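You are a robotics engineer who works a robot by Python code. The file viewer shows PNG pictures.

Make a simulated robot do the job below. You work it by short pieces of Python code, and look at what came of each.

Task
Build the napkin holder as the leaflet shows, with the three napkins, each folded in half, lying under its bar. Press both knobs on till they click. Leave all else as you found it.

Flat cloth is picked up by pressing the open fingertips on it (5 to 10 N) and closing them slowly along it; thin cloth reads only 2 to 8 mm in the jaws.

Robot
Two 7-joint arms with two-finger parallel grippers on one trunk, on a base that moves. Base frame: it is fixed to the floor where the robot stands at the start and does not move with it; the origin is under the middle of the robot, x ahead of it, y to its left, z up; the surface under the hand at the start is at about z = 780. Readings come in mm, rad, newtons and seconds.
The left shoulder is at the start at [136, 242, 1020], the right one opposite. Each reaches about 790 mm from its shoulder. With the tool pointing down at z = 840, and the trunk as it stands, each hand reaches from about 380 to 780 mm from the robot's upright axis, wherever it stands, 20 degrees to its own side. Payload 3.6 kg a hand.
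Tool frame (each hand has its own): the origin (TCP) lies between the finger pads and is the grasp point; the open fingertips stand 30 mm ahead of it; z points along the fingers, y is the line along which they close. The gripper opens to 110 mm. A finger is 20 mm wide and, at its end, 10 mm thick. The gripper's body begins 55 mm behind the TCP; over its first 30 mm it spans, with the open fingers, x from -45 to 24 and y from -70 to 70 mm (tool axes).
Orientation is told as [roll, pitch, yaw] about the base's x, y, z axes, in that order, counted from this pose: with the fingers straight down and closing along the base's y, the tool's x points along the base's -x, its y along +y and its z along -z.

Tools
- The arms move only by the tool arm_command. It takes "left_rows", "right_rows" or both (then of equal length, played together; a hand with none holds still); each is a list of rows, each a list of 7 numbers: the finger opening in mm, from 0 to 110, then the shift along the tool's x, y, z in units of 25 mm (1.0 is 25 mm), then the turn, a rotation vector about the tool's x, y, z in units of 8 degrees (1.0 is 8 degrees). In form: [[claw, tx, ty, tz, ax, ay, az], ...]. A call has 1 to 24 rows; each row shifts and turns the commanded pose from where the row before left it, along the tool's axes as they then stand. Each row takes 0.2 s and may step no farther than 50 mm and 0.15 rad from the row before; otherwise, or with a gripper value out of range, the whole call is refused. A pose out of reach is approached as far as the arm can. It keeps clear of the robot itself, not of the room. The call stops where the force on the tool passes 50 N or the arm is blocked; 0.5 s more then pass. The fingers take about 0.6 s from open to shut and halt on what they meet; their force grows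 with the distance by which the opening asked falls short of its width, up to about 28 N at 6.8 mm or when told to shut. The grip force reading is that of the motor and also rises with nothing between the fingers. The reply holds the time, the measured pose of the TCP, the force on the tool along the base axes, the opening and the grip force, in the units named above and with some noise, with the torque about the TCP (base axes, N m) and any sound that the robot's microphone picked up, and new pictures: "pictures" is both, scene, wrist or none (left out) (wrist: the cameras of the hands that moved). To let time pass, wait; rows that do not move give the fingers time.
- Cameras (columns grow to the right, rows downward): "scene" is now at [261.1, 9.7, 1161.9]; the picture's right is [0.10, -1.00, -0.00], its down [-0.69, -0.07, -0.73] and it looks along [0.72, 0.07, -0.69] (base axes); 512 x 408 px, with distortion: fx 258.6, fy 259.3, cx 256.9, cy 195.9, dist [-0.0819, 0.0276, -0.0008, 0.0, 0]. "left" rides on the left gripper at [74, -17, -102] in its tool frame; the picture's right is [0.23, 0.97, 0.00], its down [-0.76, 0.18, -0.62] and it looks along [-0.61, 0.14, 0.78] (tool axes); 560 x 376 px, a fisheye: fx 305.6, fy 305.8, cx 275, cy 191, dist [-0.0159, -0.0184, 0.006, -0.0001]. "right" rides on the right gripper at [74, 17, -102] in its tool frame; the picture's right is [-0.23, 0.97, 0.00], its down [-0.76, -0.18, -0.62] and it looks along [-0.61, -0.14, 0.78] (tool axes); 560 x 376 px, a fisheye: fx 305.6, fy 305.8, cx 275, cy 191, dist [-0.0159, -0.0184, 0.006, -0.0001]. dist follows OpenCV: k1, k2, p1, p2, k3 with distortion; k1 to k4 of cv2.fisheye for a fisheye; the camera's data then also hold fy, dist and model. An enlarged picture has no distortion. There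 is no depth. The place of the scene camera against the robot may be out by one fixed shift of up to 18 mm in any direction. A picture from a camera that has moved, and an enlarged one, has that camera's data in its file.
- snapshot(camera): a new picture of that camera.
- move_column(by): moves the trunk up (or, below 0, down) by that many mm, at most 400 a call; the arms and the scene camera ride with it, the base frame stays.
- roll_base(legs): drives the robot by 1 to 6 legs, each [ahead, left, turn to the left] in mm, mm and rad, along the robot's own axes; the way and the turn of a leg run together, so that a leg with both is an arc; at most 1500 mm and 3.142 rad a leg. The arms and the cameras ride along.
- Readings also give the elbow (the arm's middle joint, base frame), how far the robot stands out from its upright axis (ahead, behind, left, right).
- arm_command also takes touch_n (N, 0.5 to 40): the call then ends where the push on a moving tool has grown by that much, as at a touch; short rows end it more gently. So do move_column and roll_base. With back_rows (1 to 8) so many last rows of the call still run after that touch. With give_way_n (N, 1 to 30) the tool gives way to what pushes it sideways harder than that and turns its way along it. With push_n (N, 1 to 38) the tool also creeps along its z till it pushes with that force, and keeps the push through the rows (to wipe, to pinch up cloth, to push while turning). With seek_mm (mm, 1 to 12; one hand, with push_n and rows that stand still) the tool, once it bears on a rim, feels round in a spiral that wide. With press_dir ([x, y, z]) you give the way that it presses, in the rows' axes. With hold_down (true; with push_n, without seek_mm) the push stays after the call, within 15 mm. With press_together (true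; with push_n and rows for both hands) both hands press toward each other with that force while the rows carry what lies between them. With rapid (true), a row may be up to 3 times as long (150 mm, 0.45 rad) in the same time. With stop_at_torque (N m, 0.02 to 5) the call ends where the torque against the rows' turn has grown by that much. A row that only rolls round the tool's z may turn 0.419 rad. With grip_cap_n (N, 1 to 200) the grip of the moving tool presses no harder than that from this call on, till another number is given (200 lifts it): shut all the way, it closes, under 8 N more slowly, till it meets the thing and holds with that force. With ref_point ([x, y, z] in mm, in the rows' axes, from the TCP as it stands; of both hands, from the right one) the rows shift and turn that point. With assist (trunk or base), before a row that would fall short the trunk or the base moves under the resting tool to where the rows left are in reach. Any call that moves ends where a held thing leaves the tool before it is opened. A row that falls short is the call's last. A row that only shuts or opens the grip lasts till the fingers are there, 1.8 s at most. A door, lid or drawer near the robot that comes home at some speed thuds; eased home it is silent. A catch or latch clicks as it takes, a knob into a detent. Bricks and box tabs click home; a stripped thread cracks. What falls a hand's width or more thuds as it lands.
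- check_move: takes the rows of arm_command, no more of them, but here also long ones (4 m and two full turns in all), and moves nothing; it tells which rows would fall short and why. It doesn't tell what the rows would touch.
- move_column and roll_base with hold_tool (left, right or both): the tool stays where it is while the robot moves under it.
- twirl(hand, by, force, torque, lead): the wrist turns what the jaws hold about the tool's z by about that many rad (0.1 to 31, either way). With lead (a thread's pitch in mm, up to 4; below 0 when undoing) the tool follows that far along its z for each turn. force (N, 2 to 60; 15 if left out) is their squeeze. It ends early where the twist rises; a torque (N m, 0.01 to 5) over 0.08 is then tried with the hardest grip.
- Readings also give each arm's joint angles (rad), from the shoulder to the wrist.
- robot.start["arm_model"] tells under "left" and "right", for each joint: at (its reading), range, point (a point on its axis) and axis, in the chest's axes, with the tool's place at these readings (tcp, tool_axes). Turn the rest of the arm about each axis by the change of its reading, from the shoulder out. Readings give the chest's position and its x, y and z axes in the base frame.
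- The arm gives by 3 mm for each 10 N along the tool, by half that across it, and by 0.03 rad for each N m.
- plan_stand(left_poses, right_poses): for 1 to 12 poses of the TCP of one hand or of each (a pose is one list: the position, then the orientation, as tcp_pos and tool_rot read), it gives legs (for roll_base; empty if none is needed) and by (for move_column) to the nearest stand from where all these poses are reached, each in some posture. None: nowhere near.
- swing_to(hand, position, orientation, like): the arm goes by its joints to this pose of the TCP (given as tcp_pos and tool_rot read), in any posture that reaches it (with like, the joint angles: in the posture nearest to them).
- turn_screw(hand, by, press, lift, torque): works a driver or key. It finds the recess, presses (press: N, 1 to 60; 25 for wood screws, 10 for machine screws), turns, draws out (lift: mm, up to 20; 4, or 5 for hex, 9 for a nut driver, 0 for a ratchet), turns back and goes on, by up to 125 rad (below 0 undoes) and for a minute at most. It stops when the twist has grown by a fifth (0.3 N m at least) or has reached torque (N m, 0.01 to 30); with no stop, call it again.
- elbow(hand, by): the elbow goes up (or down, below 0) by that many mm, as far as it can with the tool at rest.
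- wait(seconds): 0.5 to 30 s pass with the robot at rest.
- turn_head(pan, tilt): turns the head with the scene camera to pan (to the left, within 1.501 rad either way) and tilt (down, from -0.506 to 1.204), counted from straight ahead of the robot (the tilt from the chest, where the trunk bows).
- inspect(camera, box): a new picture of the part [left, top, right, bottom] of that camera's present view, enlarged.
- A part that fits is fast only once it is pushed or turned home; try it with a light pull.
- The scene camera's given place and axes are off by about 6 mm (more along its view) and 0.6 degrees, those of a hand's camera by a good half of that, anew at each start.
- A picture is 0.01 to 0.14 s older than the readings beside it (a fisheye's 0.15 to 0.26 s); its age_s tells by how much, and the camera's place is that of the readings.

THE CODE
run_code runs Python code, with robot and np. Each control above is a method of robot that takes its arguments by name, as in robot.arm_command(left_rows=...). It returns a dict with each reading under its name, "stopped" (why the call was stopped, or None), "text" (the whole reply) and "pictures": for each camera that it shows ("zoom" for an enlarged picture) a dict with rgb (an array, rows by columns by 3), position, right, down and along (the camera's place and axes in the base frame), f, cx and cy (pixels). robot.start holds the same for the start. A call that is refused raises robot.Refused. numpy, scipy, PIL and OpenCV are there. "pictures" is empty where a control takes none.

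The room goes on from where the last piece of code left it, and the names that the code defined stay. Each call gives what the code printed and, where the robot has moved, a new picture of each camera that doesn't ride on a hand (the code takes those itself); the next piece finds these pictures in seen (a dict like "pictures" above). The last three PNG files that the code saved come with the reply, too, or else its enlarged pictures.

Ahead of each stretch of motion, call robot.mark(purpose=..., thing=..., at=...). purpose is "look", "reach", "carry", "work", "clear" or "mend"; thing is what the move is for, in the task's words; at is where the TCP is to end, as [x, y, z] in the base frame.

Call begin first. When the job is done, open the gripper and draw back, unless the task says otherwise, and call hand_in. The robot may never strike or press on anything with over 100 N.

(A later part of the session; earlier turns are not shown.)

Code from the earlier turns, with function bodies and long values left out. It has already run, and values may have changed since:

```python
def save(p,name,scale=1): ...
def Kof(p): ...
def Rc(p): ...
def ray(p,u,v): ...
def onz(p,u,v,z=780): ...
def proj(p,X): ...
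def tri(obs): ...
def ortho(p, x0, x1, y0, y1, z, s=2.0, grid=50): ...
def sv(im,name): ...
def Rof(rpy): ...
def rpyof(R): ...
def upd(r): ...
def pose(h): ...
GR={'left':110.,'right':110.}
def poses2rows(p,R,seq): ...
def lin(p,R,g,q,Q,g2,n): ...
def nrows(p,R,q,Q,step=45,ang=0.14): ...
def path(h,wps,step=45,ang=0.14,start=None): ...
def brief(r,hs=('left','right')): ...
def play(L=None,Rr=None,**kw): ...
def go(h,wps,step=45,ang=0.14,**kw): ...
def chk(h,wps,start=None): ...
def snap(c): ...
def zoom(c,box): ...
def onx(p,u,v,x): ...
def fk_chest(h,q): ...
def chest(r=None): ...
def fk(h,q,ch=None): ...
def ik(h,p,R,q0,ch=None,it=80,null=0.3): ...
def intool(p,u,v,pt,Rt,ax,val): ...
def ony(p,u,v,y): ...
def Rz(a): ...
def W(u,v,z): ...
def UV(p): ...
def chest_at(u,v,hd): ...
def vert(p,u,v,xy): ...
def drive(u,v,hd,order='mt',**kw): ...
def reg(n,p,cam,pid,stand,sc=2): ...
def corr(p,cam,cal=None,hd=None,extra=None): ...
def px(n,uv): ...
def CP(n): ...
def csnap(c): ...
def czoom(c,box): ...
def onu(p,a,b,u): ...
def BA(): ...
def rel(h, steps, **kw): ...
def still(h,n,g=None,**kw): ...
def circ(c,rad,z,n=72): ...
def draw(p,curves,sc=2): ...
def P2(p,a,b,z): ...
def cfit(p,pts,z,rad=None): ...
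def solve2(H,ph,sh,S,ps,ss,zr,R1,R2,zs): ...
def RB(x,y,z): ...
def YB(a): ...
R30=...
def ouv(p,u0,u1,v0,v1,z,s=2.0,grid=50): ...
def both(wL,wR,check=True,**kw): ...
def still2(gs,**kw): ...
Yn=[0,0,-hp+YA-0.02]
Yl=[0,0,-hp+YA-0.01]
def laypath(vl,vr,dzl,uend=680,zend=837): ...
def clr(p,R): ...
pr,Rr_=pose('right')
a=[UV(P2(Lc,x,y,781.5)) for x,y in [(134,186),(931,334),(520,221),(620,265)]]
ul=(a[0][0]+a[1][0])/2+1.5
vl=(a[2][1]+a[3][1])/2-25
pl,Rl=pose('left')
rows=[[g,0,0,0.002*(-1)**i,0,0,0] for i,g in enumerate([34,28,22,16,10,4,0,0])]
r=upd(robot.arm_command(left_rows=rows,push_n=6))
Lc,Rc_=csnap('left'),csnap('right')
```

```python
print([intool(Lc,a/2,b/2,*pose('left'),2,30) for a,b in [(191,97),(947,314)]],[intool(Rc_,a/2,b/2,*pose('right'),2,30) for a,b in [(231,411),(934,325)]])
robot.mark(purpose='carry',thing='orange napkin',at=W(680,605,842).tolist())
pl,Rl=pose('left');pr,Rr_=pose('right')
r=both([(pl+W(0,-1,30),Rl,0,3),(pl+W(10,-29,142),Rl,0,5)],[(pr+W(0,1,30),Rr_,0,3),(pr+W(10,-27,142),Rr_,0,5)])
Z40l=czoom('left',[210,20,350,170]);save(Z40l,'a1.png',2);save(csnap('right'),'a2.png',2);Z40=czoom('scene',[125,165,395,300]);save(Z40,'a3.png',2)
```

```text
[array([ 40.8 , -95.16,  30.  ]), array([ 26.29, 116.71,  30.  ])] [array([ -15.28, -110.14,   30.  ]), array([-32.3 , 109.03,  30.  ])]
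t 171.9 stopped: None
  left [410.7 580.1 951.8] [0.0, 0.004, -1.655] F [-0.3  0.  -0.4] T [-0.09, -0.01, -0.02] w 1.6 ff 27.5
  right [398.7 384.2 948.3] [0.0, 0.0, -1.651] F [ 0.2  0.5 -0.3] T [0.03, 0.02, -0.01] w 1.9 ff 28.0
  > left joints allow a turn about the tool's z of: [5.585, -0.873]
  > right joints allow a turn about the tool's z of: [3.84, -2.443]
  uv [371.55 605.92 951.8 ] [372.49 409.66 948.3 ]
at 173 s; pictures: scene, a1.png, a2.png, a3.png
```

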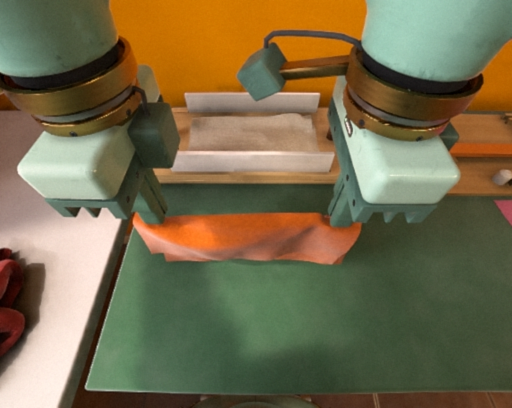

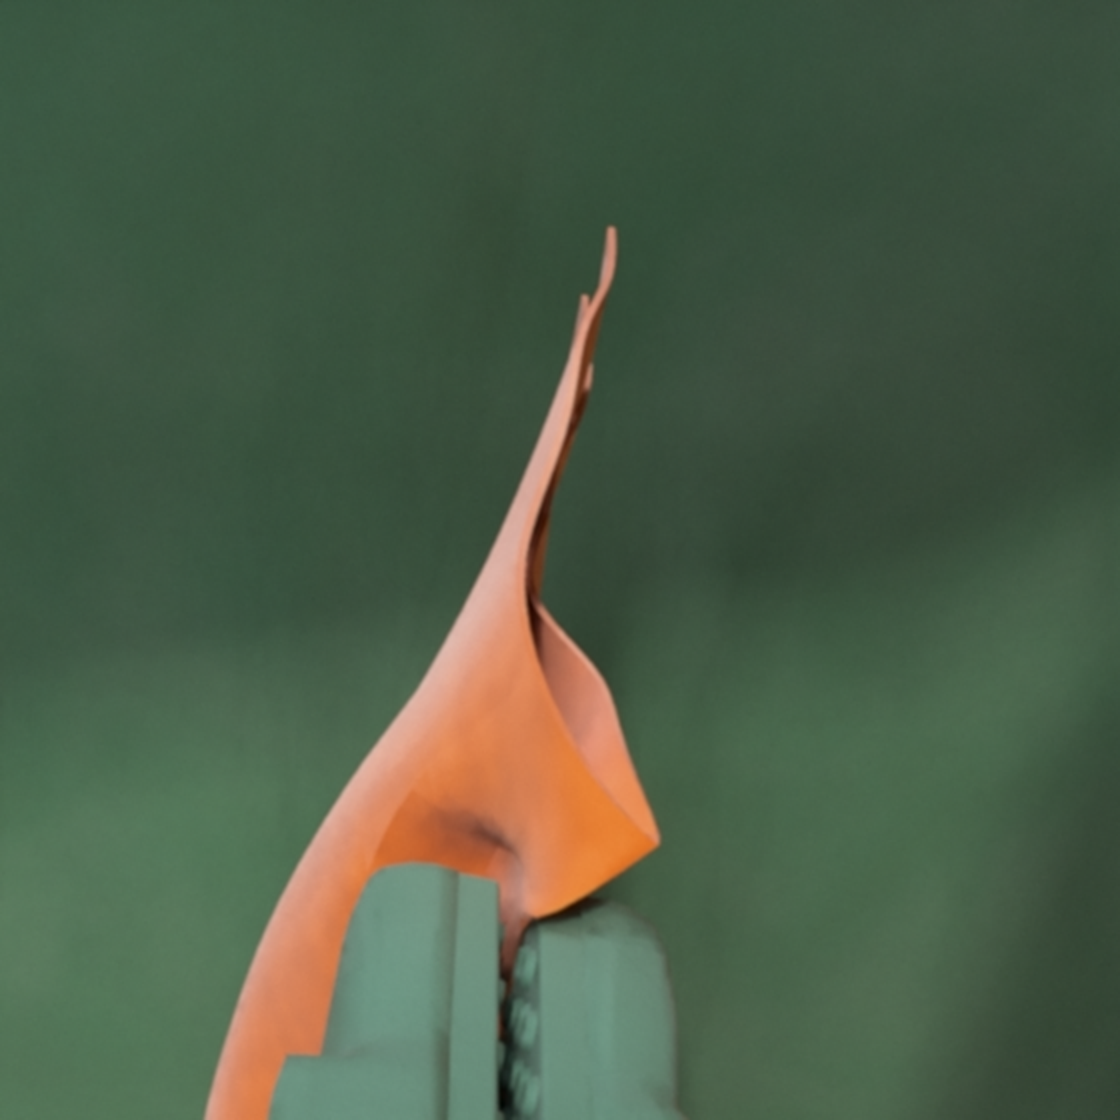

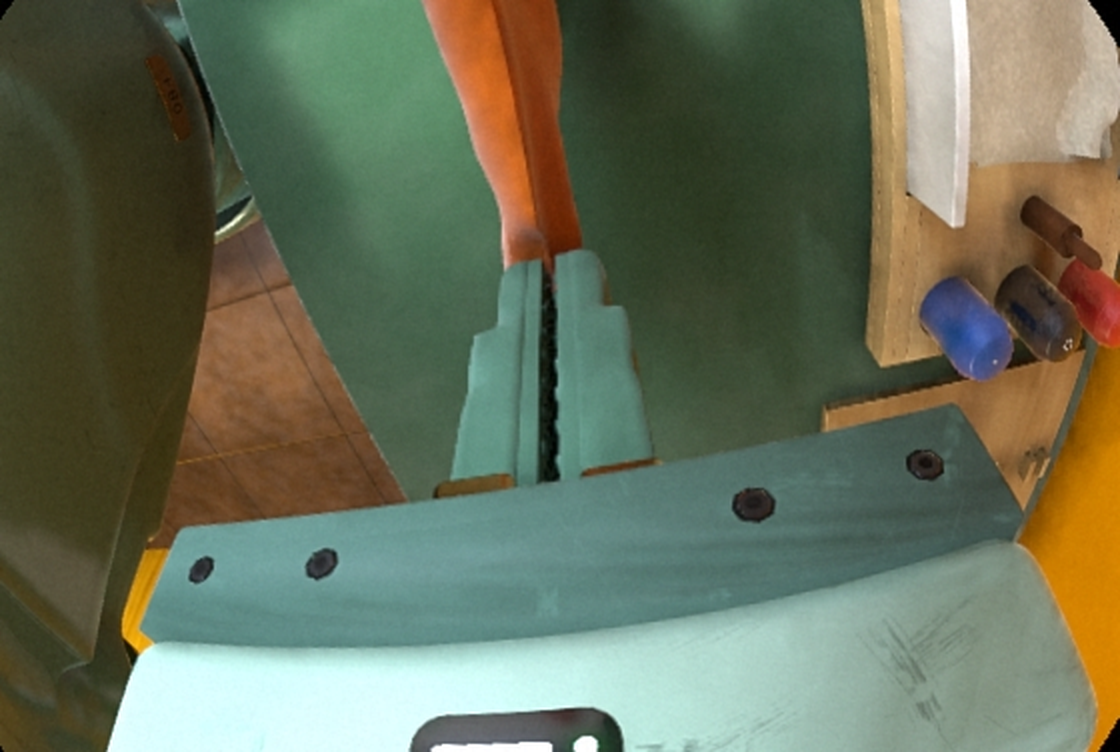

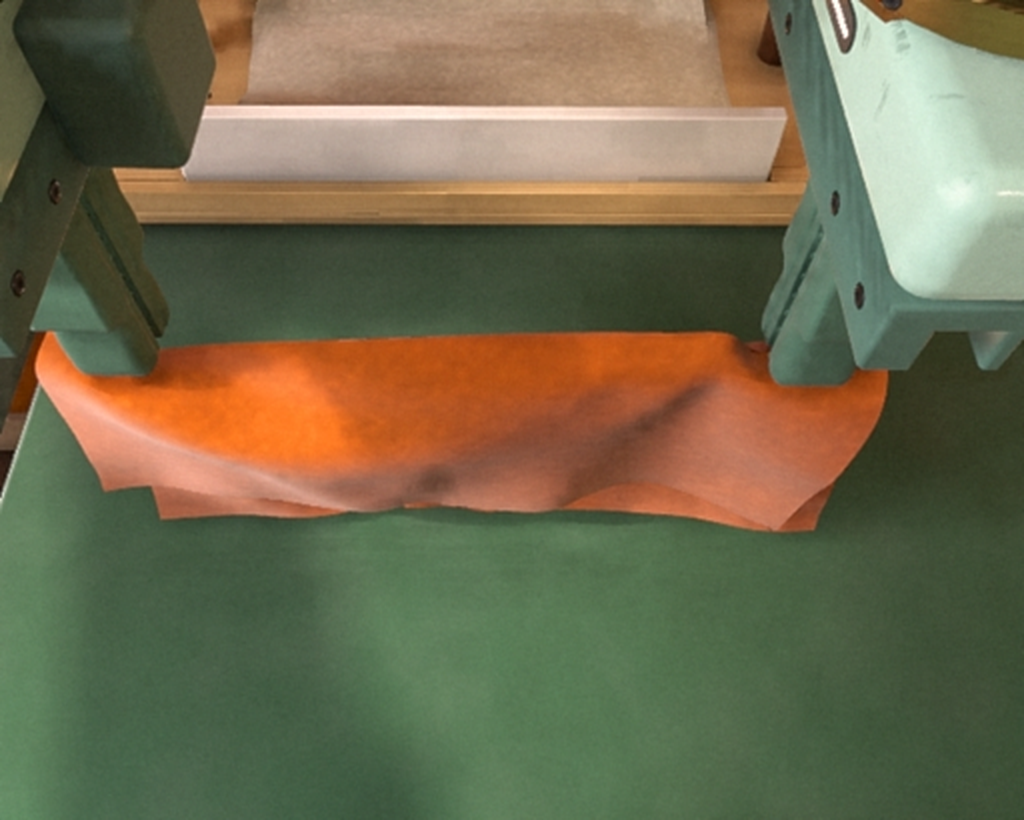

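```python
off=W(-3,5,4)  # left-hand frame minus scene frame
Zs=dict(Z40);Zs['position']=Z40['position']+off
for a,b in [((612,229),(104,490)),((585,296),(161,519))]:
    X,e=tri([(Z40l,a[0]/2,a[1]/2),(Zs,b[0]/2,b[1]/2)]);print(UV(X),e)
print([UV(P2(Z40,a,b,800)) for a,b in [(778,529),(814,530)]],[UV(P2(Z40,a,b,815)) for a,b in [(778,529),(814,530)]])
save(czoom('right',[200,0,360,160]),'a1.png',2)
```

```text
[370.57 646.28 819.56] [5.55 5.55]
[371.03 633.58 790.68] [5.93 5.93]
[array([358.73, 394.12, 800.  ]), array([358.29, 380.69, 800.  ])] [array([353.09, 398.67, 815.  ]), array([352.67, 385.83, 815.  ])]
at 174 s; pictures: a1.png
```

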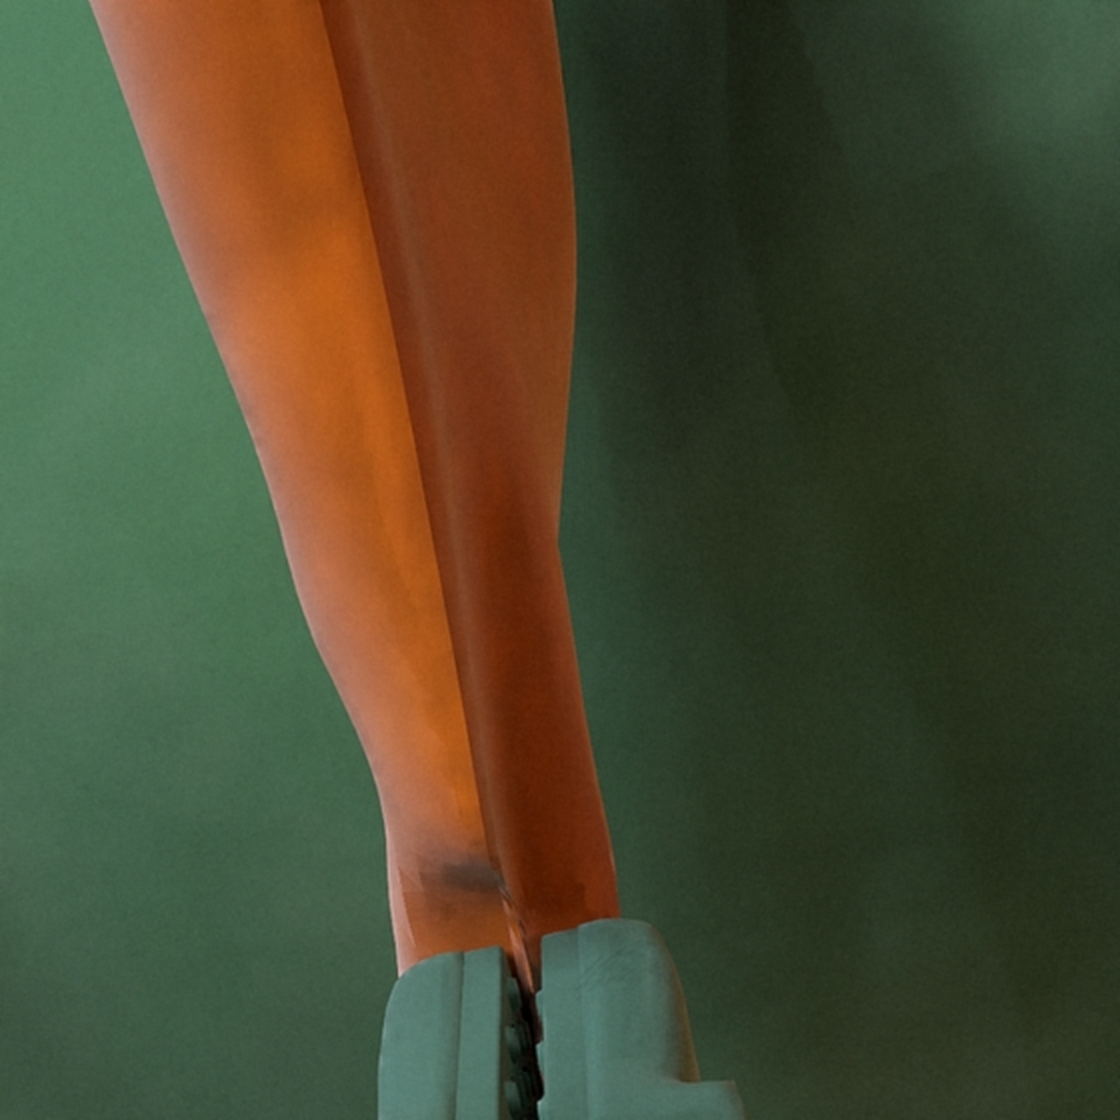

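```python
wL,wR=laypath(609,412.7,4,uend=682,zend=841)
r=both(wL,wR)
L41=csnap('left');R41=csnap('right');Z41=czoom('scene',[150,70,360,200]);save(Z41,'a1.png',2);save(L41,'a2.png',2);save(R41,'a3.png',2)
```

```text
t 177.1 stopped: None
  left [720.7 561.6 844.6] [0.003, -0.003, -1.648] F [0.2 0.5 0.5] T [-0.07, 0.01, -0.01] w 1.6 ff 27.9
  right [707.6 366.7 840.7] [-0.007, 0.002, -1.651] F [-0.5  0.1  1.5] T [0.01, 0.01, -0.02] w 1.9 ff 28.2
  > left joints allow a turn about the tool's z of: [4.712, -1.571]
  > right joints allow a turn about the tool's z of: [4.712, -1.571]
  uv [682.09 607.91 844.6 ] [681.87 412.57 840.7 ]
at 177 s; pictures: scene, a1.png, a2.png, a3.png
```

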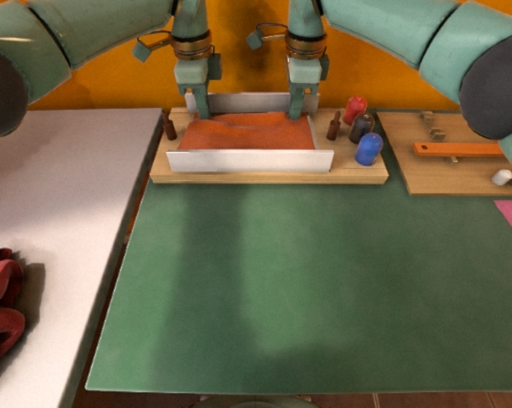

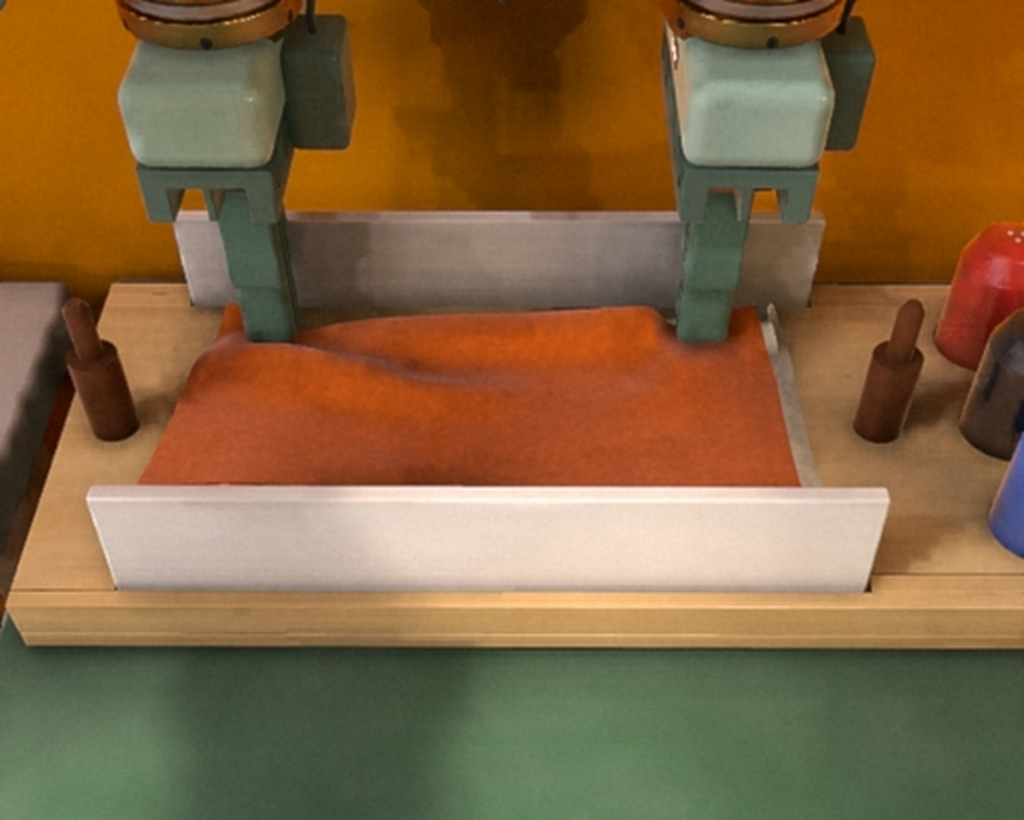

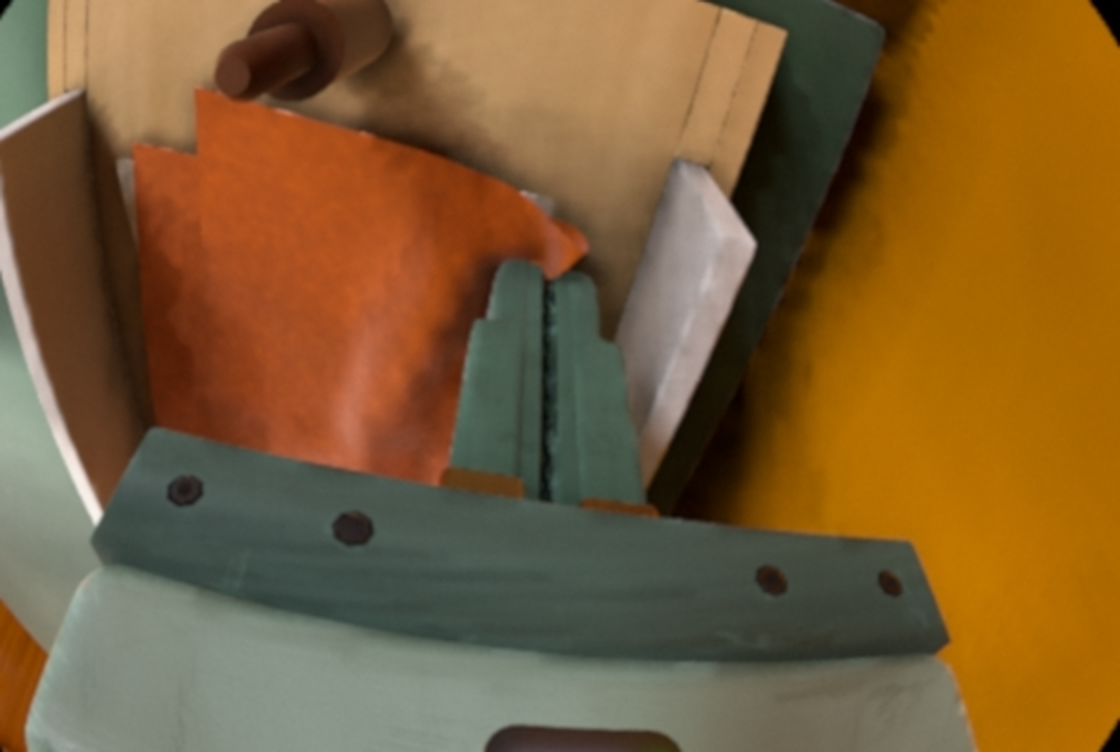

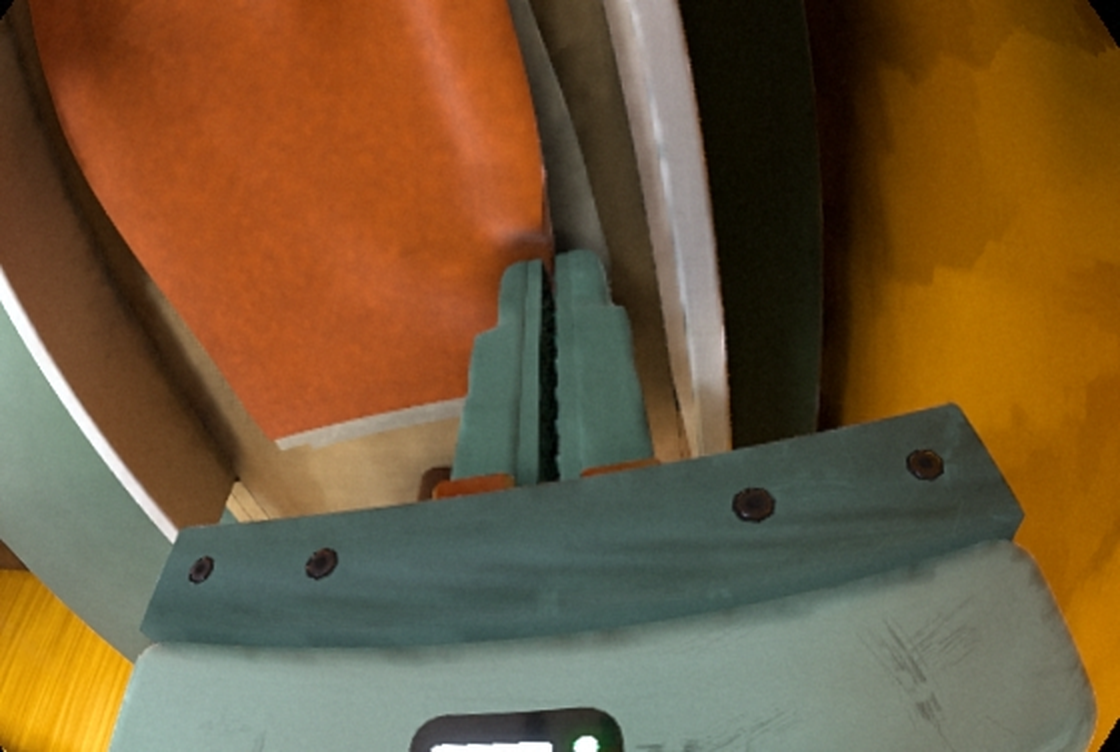

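```python
print('L',[UV(P2(L41,a,b,808)) for a,b in [(196,89),(134,144)]])
save(czoom('right',[100,160,260,240]),'a3.png',2)
robot.mark(purpose='clear',thing='orange napkin',at=W(600,630,895).tolist())
pl,Rl=pose('left');pr,Rr_=pose('right')
def clr(p,R,end,g): return [(p+W(-1,0,0),R,14,2),(p+W(-1,0,12),R,14,2),(p+W(-6,0,42),R,14,2),(end,R,g,2)]
r=both(clr(pl,Rl,W(600,630,900),0),clr(pr,Rr_,W(600,420,897),30))
L42=csnap('left');R42=csnap('right');save(L42,'a1.png',2);save(R42,'a2.png',2)
```

```text
L [array([585.14, 650.43, 808.  ]), array([563.99, 634.71, 808.  ])]
t 180.1 stopped: None
  left [640.8 589.3 899.6] [0.0, 0.0, -1.648] F [ 0.   0.6 -0.2] T [-0.08, 0.01, -0.01] w 0.0 ff 22.2
  right [626.3 379.7 896.4] [-0.004, 0.004, -1.651] F [ 0.1 -0.2  0. ] T [0.03, 0.02, -0.02] w 30.5 ff 0.0
  > left joints allow a turn about the tool's z of: [4.887, -1.396]
  > right joints allow a turn about the tool's z of: [4.538, -1.745]
  uv [600.54 630.28 899.6 ] [599.89 420.18 896.4 ]
at 180 s; pictures: scene, a3.png, a1.png, a2.png
```

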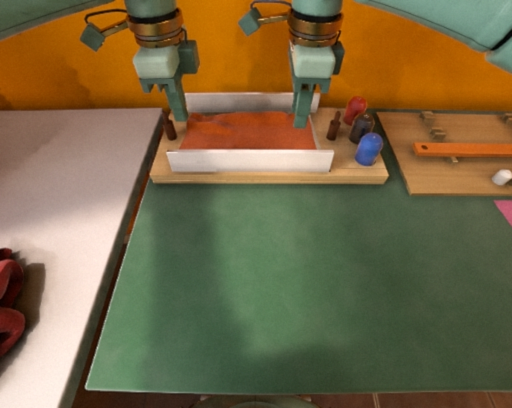

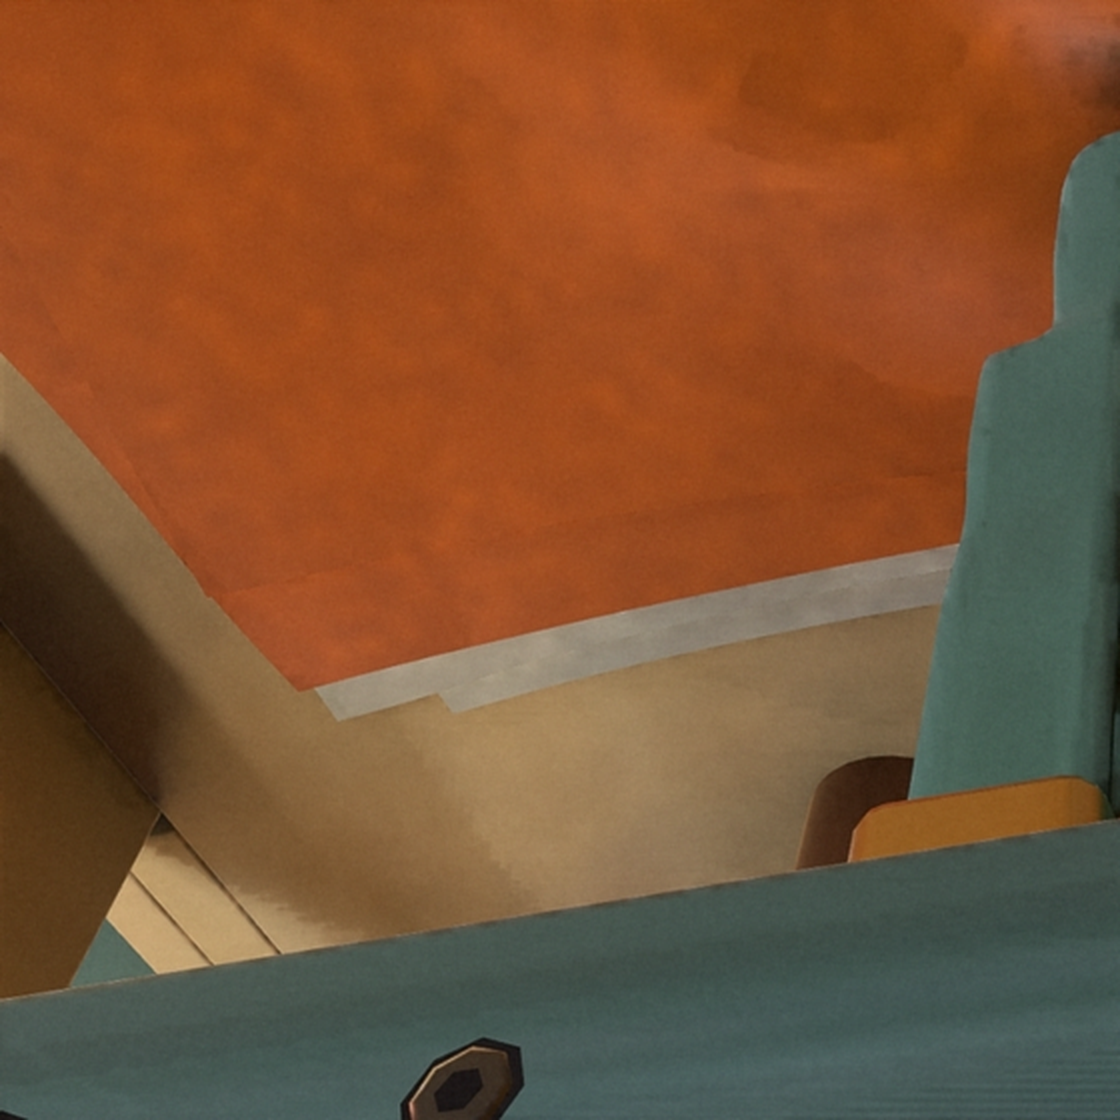

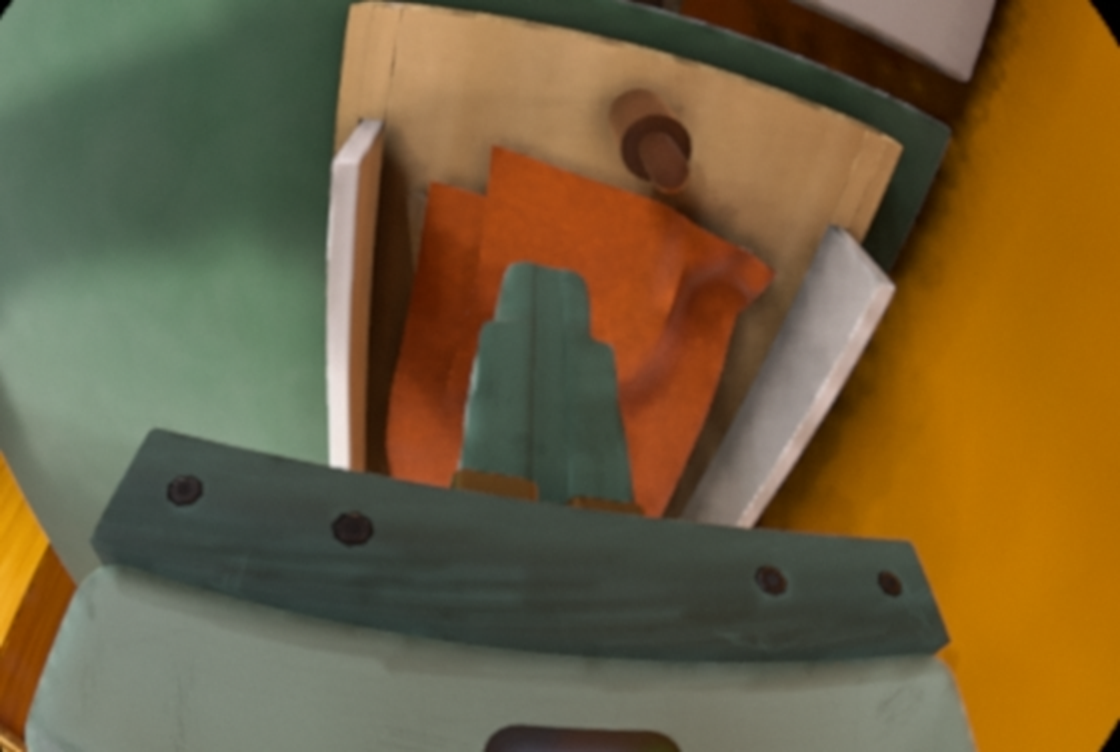

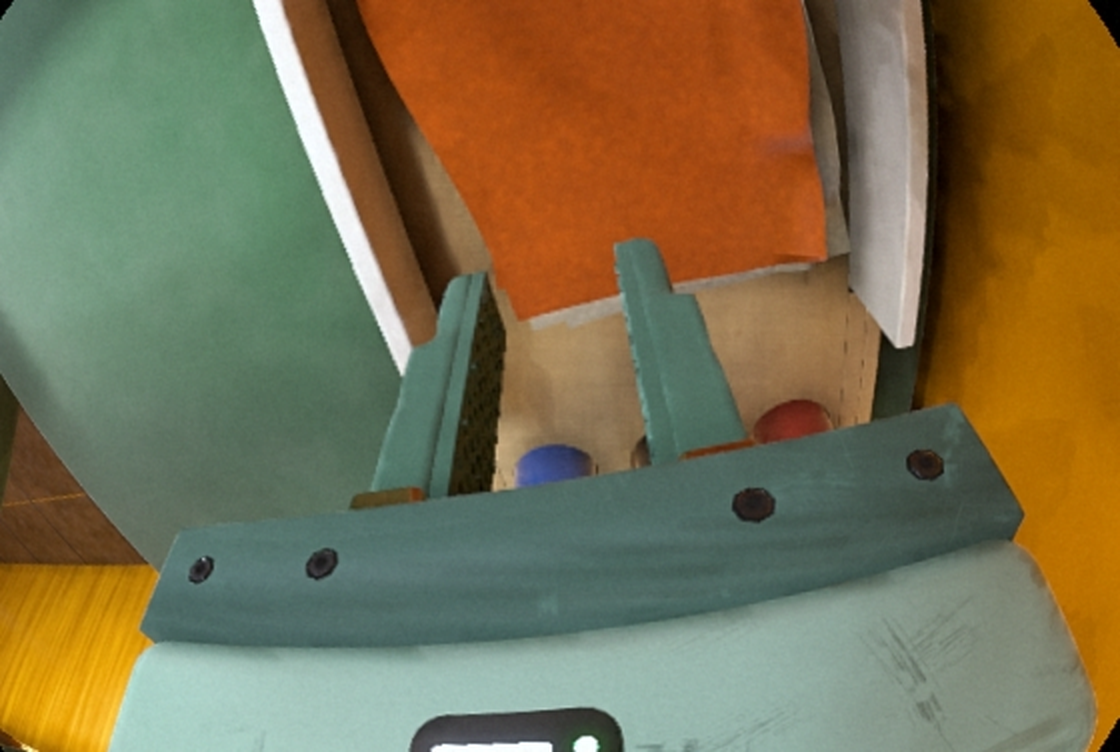

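```python
tc=UV(P2(L42,494,146,807));bc=UV(P2(L42,431,182,809));print(tc,bc,UV(P2(L42,486,196,809)))
robot.mark(purpose='work',thing='orange napkin: square the top layer',at=W(tc[0]-14,646,839).tolist())
r=go('left',[(W(tc[0]+5,646.5,880),Yl,0,1),(W(tc[0]+5,646.5,843),Yl,0,3)])
r=still('left',3,0,push_n=3.5)
pl,Rl=pose('left')
if pl[2]<843:
    r=go('left',[(pl+W(-(tc[0]-bc[0])+2,-1,0),Rl,0,5)],push_n=3.5)
    pl,Rl=pose('left')
    robot.mark(purpose='clear',thing='orange napkin',at=W(590,625,900).tolist())
    r=go('left',[(pl+W(0,0,14),Rl,0,2),(pl+W(4,0,42),Rl,0,1),(W(600,625,903),Yl,30,2)])
L43=csnap('left');R43=csnap('right');save(L43,'a1.png',2);save(R43,'a2.png',2)
```

```text
[579.16 648.97 807.  ] [560.63 633.42 809.  ] [579.66 631.65 809.  ]
t 181.3 stopped: None
  left [625.3 607.  843.3] [-0.002, 0.0, -1.648] F [ 0.3  0.8 -0.1] T [-0.1, 0.04, -0.01] w 0.0 ff 21.7
  > left joints allow a turn about the tool's z of: [5.061, -1.396]
t 182.3 stopped: None
  left [625.4 606.3 839.1] [0.0, 0.0, -1.648] F [-0.2  0.8  0. ] T [-0.11, -0.01, -0.01] w 0.0 ff 21.5
  > left_mean force: [0.06, 0.57, -0.15]
  > right_mean force: [0.06, -0.04, 0.13]
  > left joints allow a turn about the tool's z of: [5.061, -1.396]
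  uv [584.05 646.23 839.1 ]
t 183.7 stopped: None
  left [609.  607.  838.3] [0.003, -0.002, -1.647] F [0.8 0.  3.7] T [-0.1, -0.04, -0.01] w 0.0 ff 21.8
  > left joints allow a turn about the tool's z of: [5.061, -1.396]
t 185.1 stopped: None
  left [639.6 583.5 901.7] [-0.007, 0.0, -1.648] F [-0.2  0.4 -0.3] T [-0.06, -0.01, -0.01] w 30.0 ff 0.0
  > left joints allow a turn about the tool's z of: [4.887, -1.396]
at 185 s; pictures: scene, a1.png, a2.png
```

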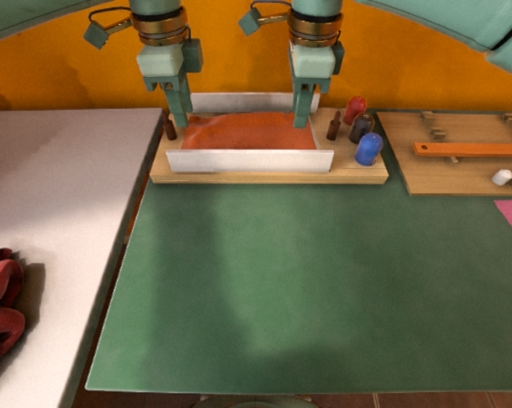

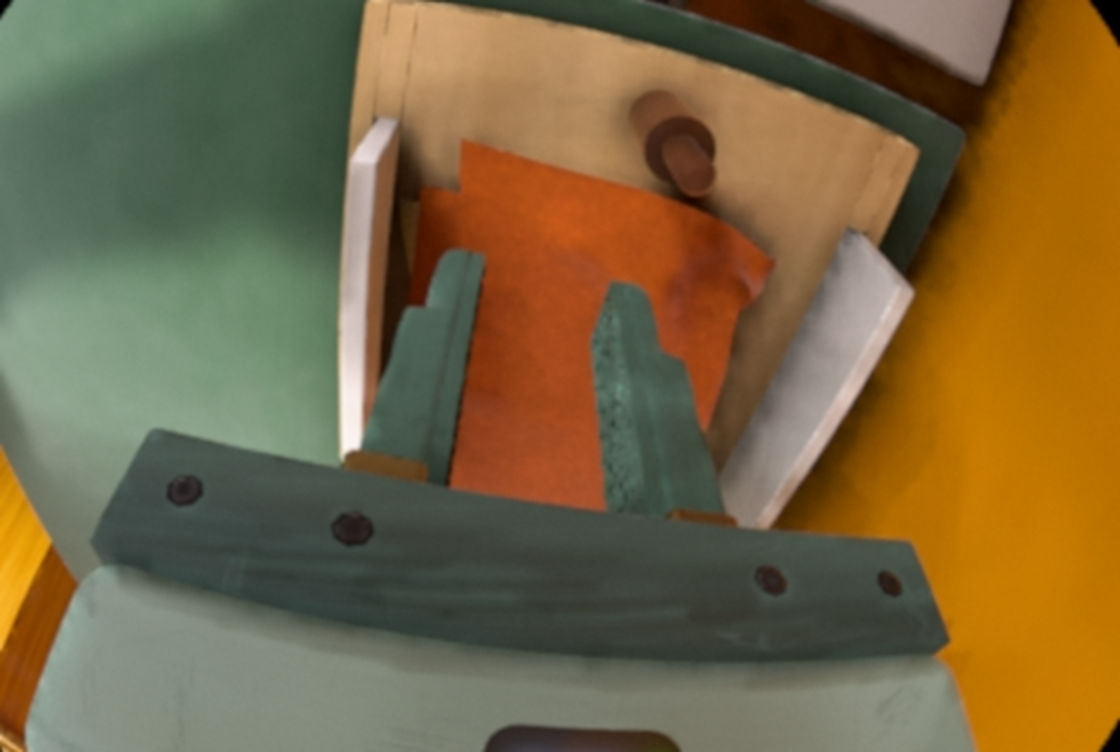

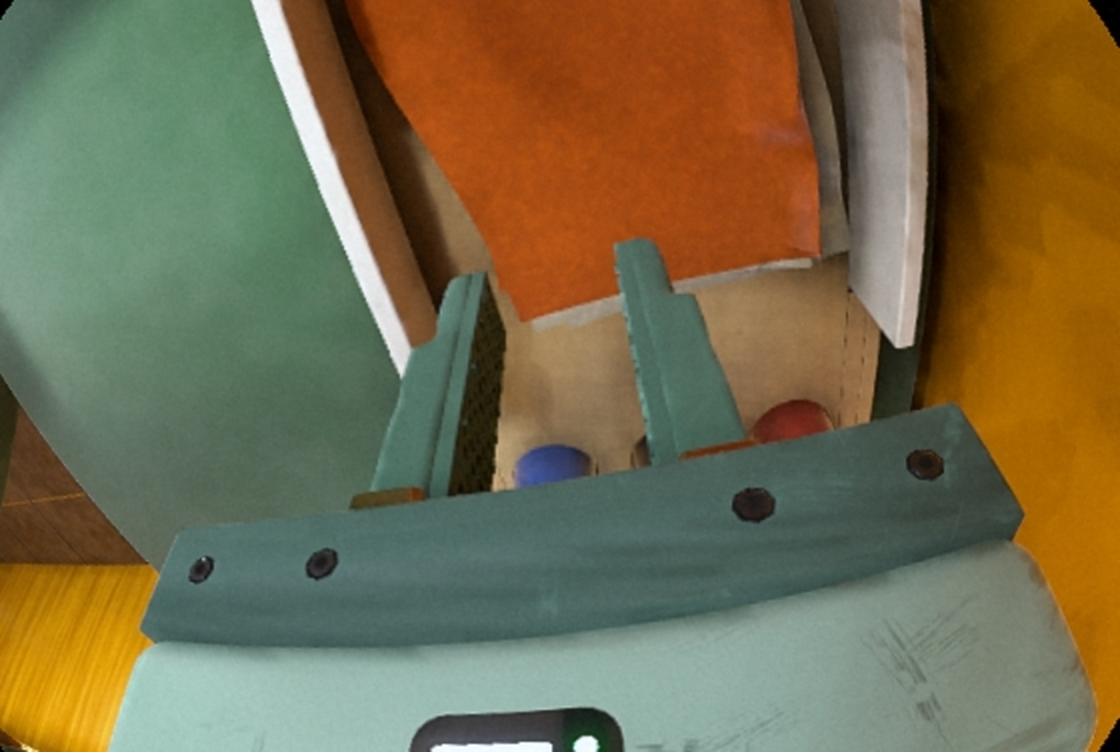

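```python
tc=UV(P2(L43,462,139,807));bc=UV(P2(L43,422,186,809));print(tc,bc,np.linalg.norm((tc-bc)[:2]),'white',UV(P2(L43,400,200,807)),'wall',UV(P2(L43,398,122,805.5)))
save(czoom('left',[180,50,400,200]),'a1.png',2);save(czoom('right',[220,100,440,190]),'a2.png',2)
save(czoom('scene',[150,70,360,200]),'a3.png',2)
```

```text
[567.07 642.77 807.  ] [556.29 624.49 809.  ] 21.22416690398243 white [548.86 617.21 807.  ] wall [544.64 644.97 805.5 ]
at 185 s; pictures: a1.png, a2.png, a3.png
```

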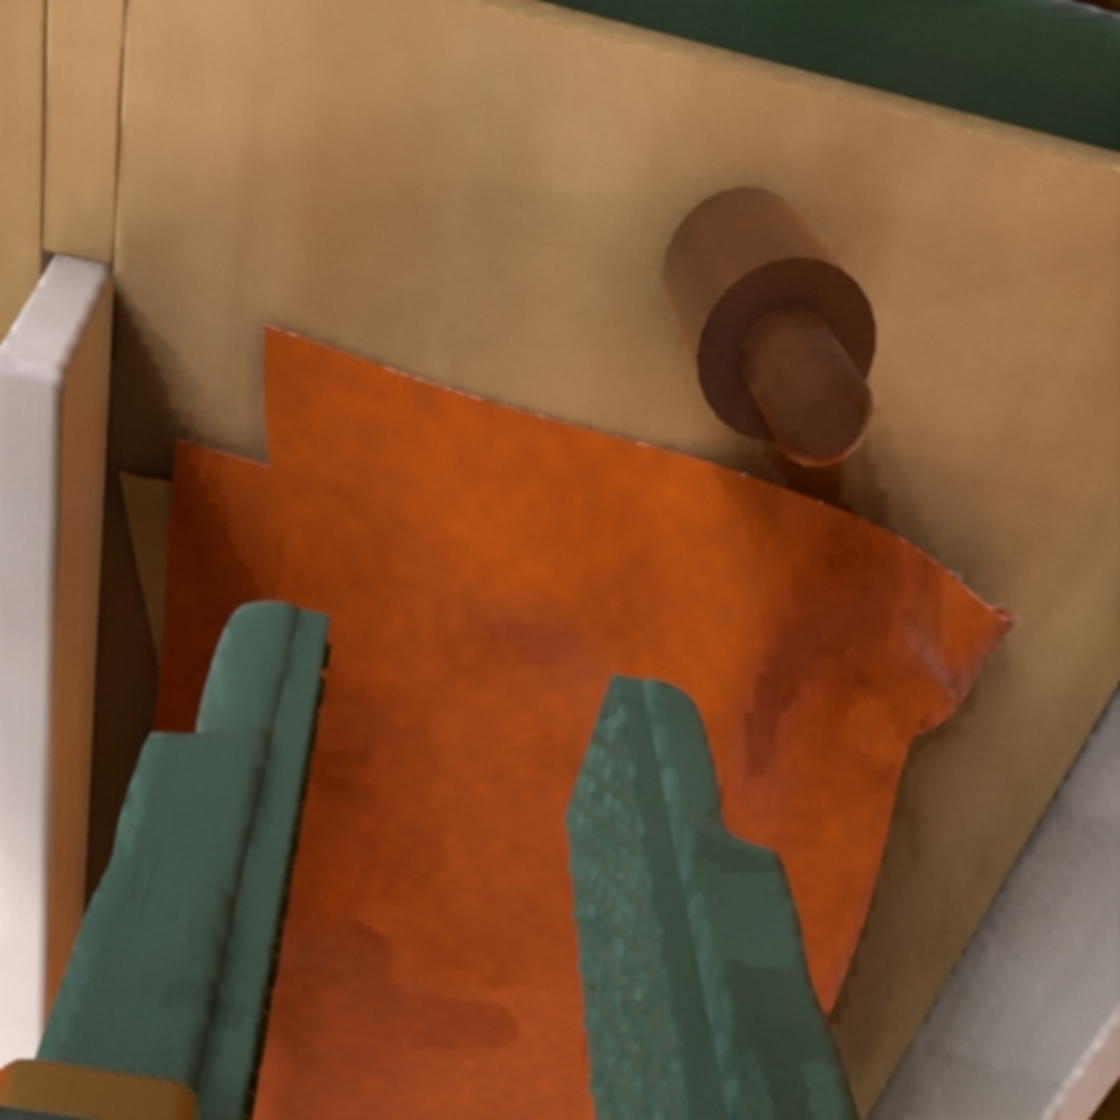

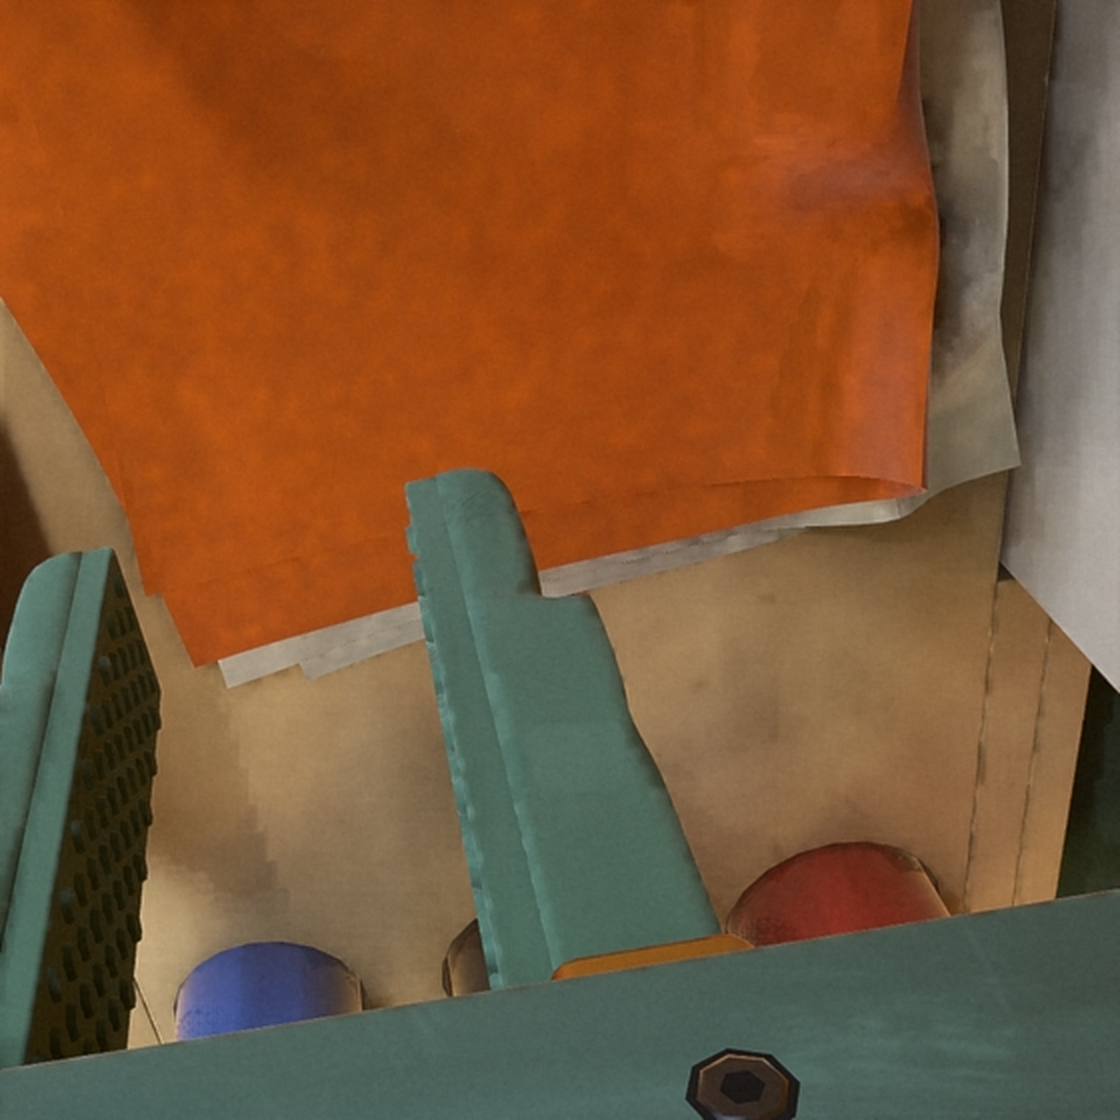

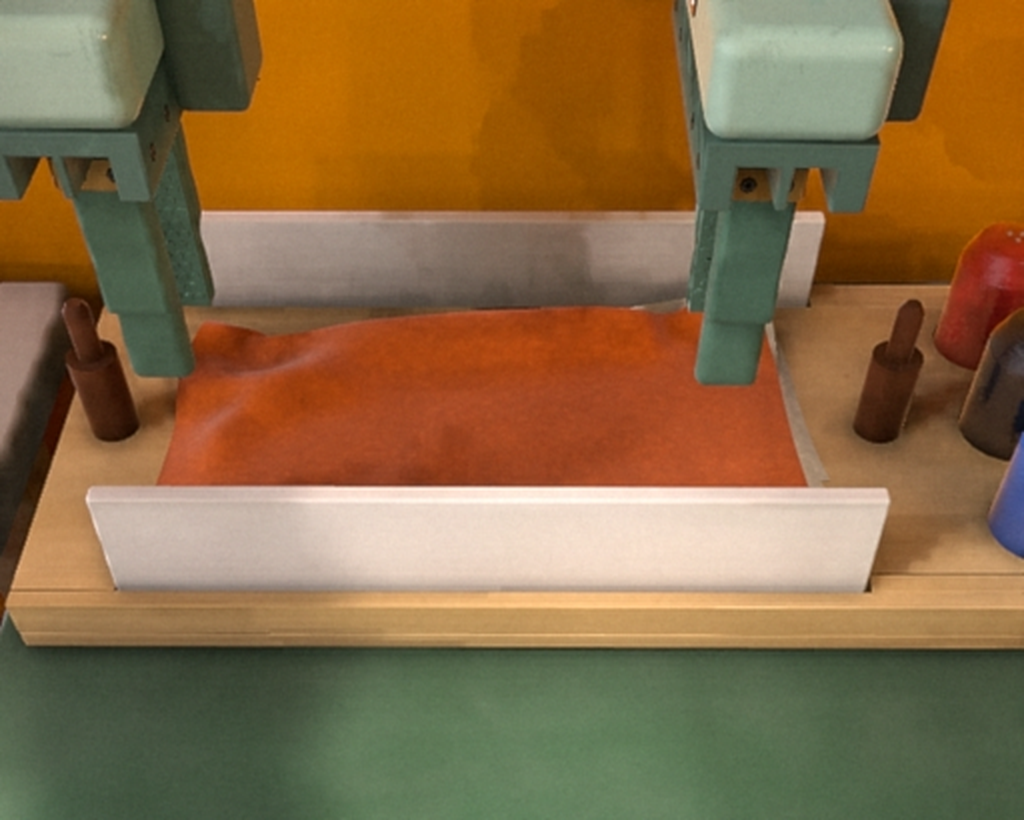

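```python
for z in (450,750): print('furniture',z,UV(P2(R30,265,485,z)),UV(P2(R30,68,507,z)))
robot.mark(purpose='reach',thing='pink napkin',at=W(362,45,812).tolist())
r=both([(W(500,610,900),Yn,40,2),(W(375,590,880),Yn,40,3)],[(W(500,400,897),Yn,40,2),(W(375,380,877),Yn,40,3)])
if r:
    r=drive(-15,-35,0)
    L44=csnap('left');R44=csnap('right');save(L44,'a1.png',2);save(R44,'a2.png',2);print(UV(pose('left')[0]),UV(pose('right')[0]))
```

```text
furniture 450 [-163.16 -321.25  450.  ] [-708.03 -312.91  450.  ]
furniture 750 [139.11 -43.97 750.  ] [-112.82  -40.11  750.  ]
Traceback (most recent call last):
  File "code93", line 4, in <module>
    r=both([(W(500,610,900),Yn,40,2),(W(375,590,880),Yn,40,3)],[(W(500,400,897),Yn,40,2),(W(375,380,877),Yn,40,3)])
  File "code65", line 9, in both
    r=play(sL,sR,**kw);print('  uv',UV(pose('left')[0]),UV(pose('right')[0]));return r
  File "code4", line 50, in play
    r=upd(robot.arm_command(**args,**kk))
          ~~~~~~~~~~~~~~~~~^^^^^^^^^^^^^
Refused: row 1 steps farther than a row can; nothing moved
at 185 s; pictures: scene
```

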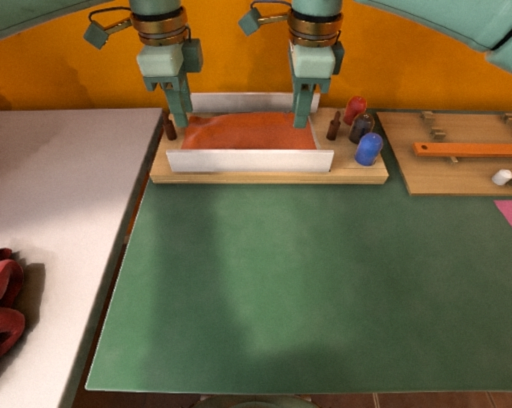

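```python
print('furniture on floor',UV(P2(R30,265,485,0)),UV(P2(R30,68,507,0)),'floor seen free',[UV(P2(CP('R5'),a,b,0)) for a,b in [(600,450),(900,400),(1100,560),(1100,200)]])
r=both([(W(500,610,900),Yn,40,3),(W(375,590,880),Yn,40,3)],[(W(500,400,897),Yn,40,3),(W(375,380,877),Yn,40,3)])
if r:
    r=drive(-15,-35,0)
    L44=csnap('left');R44=csnap('right');save(L44,'a1.png',2);save(R44,'a2.png',2);print(UV(pose('left')[0]),UV(pose('right')[0]))
```

```text
furniture on floor [-616.56 -737.16    0.  ] [-1600.84  -722.11     0.  ] floor seen free [array([-615.63, -400.36,    0.  ]), array([ -559.29, -1189.28,     0.  ]), array([-1931.87, -3043.71,     0.  ]), array([   16.66, -1738.87,     0.  ])]
t 186.9 stopped: None
  left [413.7 564.5 879.1] [0.007, -0.003, -1.657] F [-0.1  0.5  0. ] T [-0.07, -0.01, -0.01] w 40.0 ff 0.1
  right [399.  353.5 877.4] [0.0, 0.0, -1.656] F [0.1 0.1 0. ] T [0.0, 0.02, -0.02] w 40.5 ff 0.1
  > left joints allow a turn about the tool's z of: [5.76, -0.873]
  > right joints allow a turn about the tool's z of: [4.014, -2.618]
  uv [375.57 590.56 879.1 ] [374.82 379.05 877.4 ]
t 190.4 stopped: None
  left [372.3  31.9 878.8] [0.005, -0.004, -1.66] F [-0.5  0.7 -0.5] T [-0.09, -0.06, -0.02] w 40.0 ff 0.1
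  right [ 357.4 -178.2  877.4] [-0.002, 0.0, -1.66] F [ 0.  -0.1 -0.2] T [0.02, 0.01, -0.02] w 40.5 ff 0.1
robot uv [-13.89 -30.88   0.  ] -0.008999999999999994
[369.39  56.38 878.8 ] [ 368.37 -154.24  877.4 ]
at 190 s; pictures: scene, a1.png, a2.png
```

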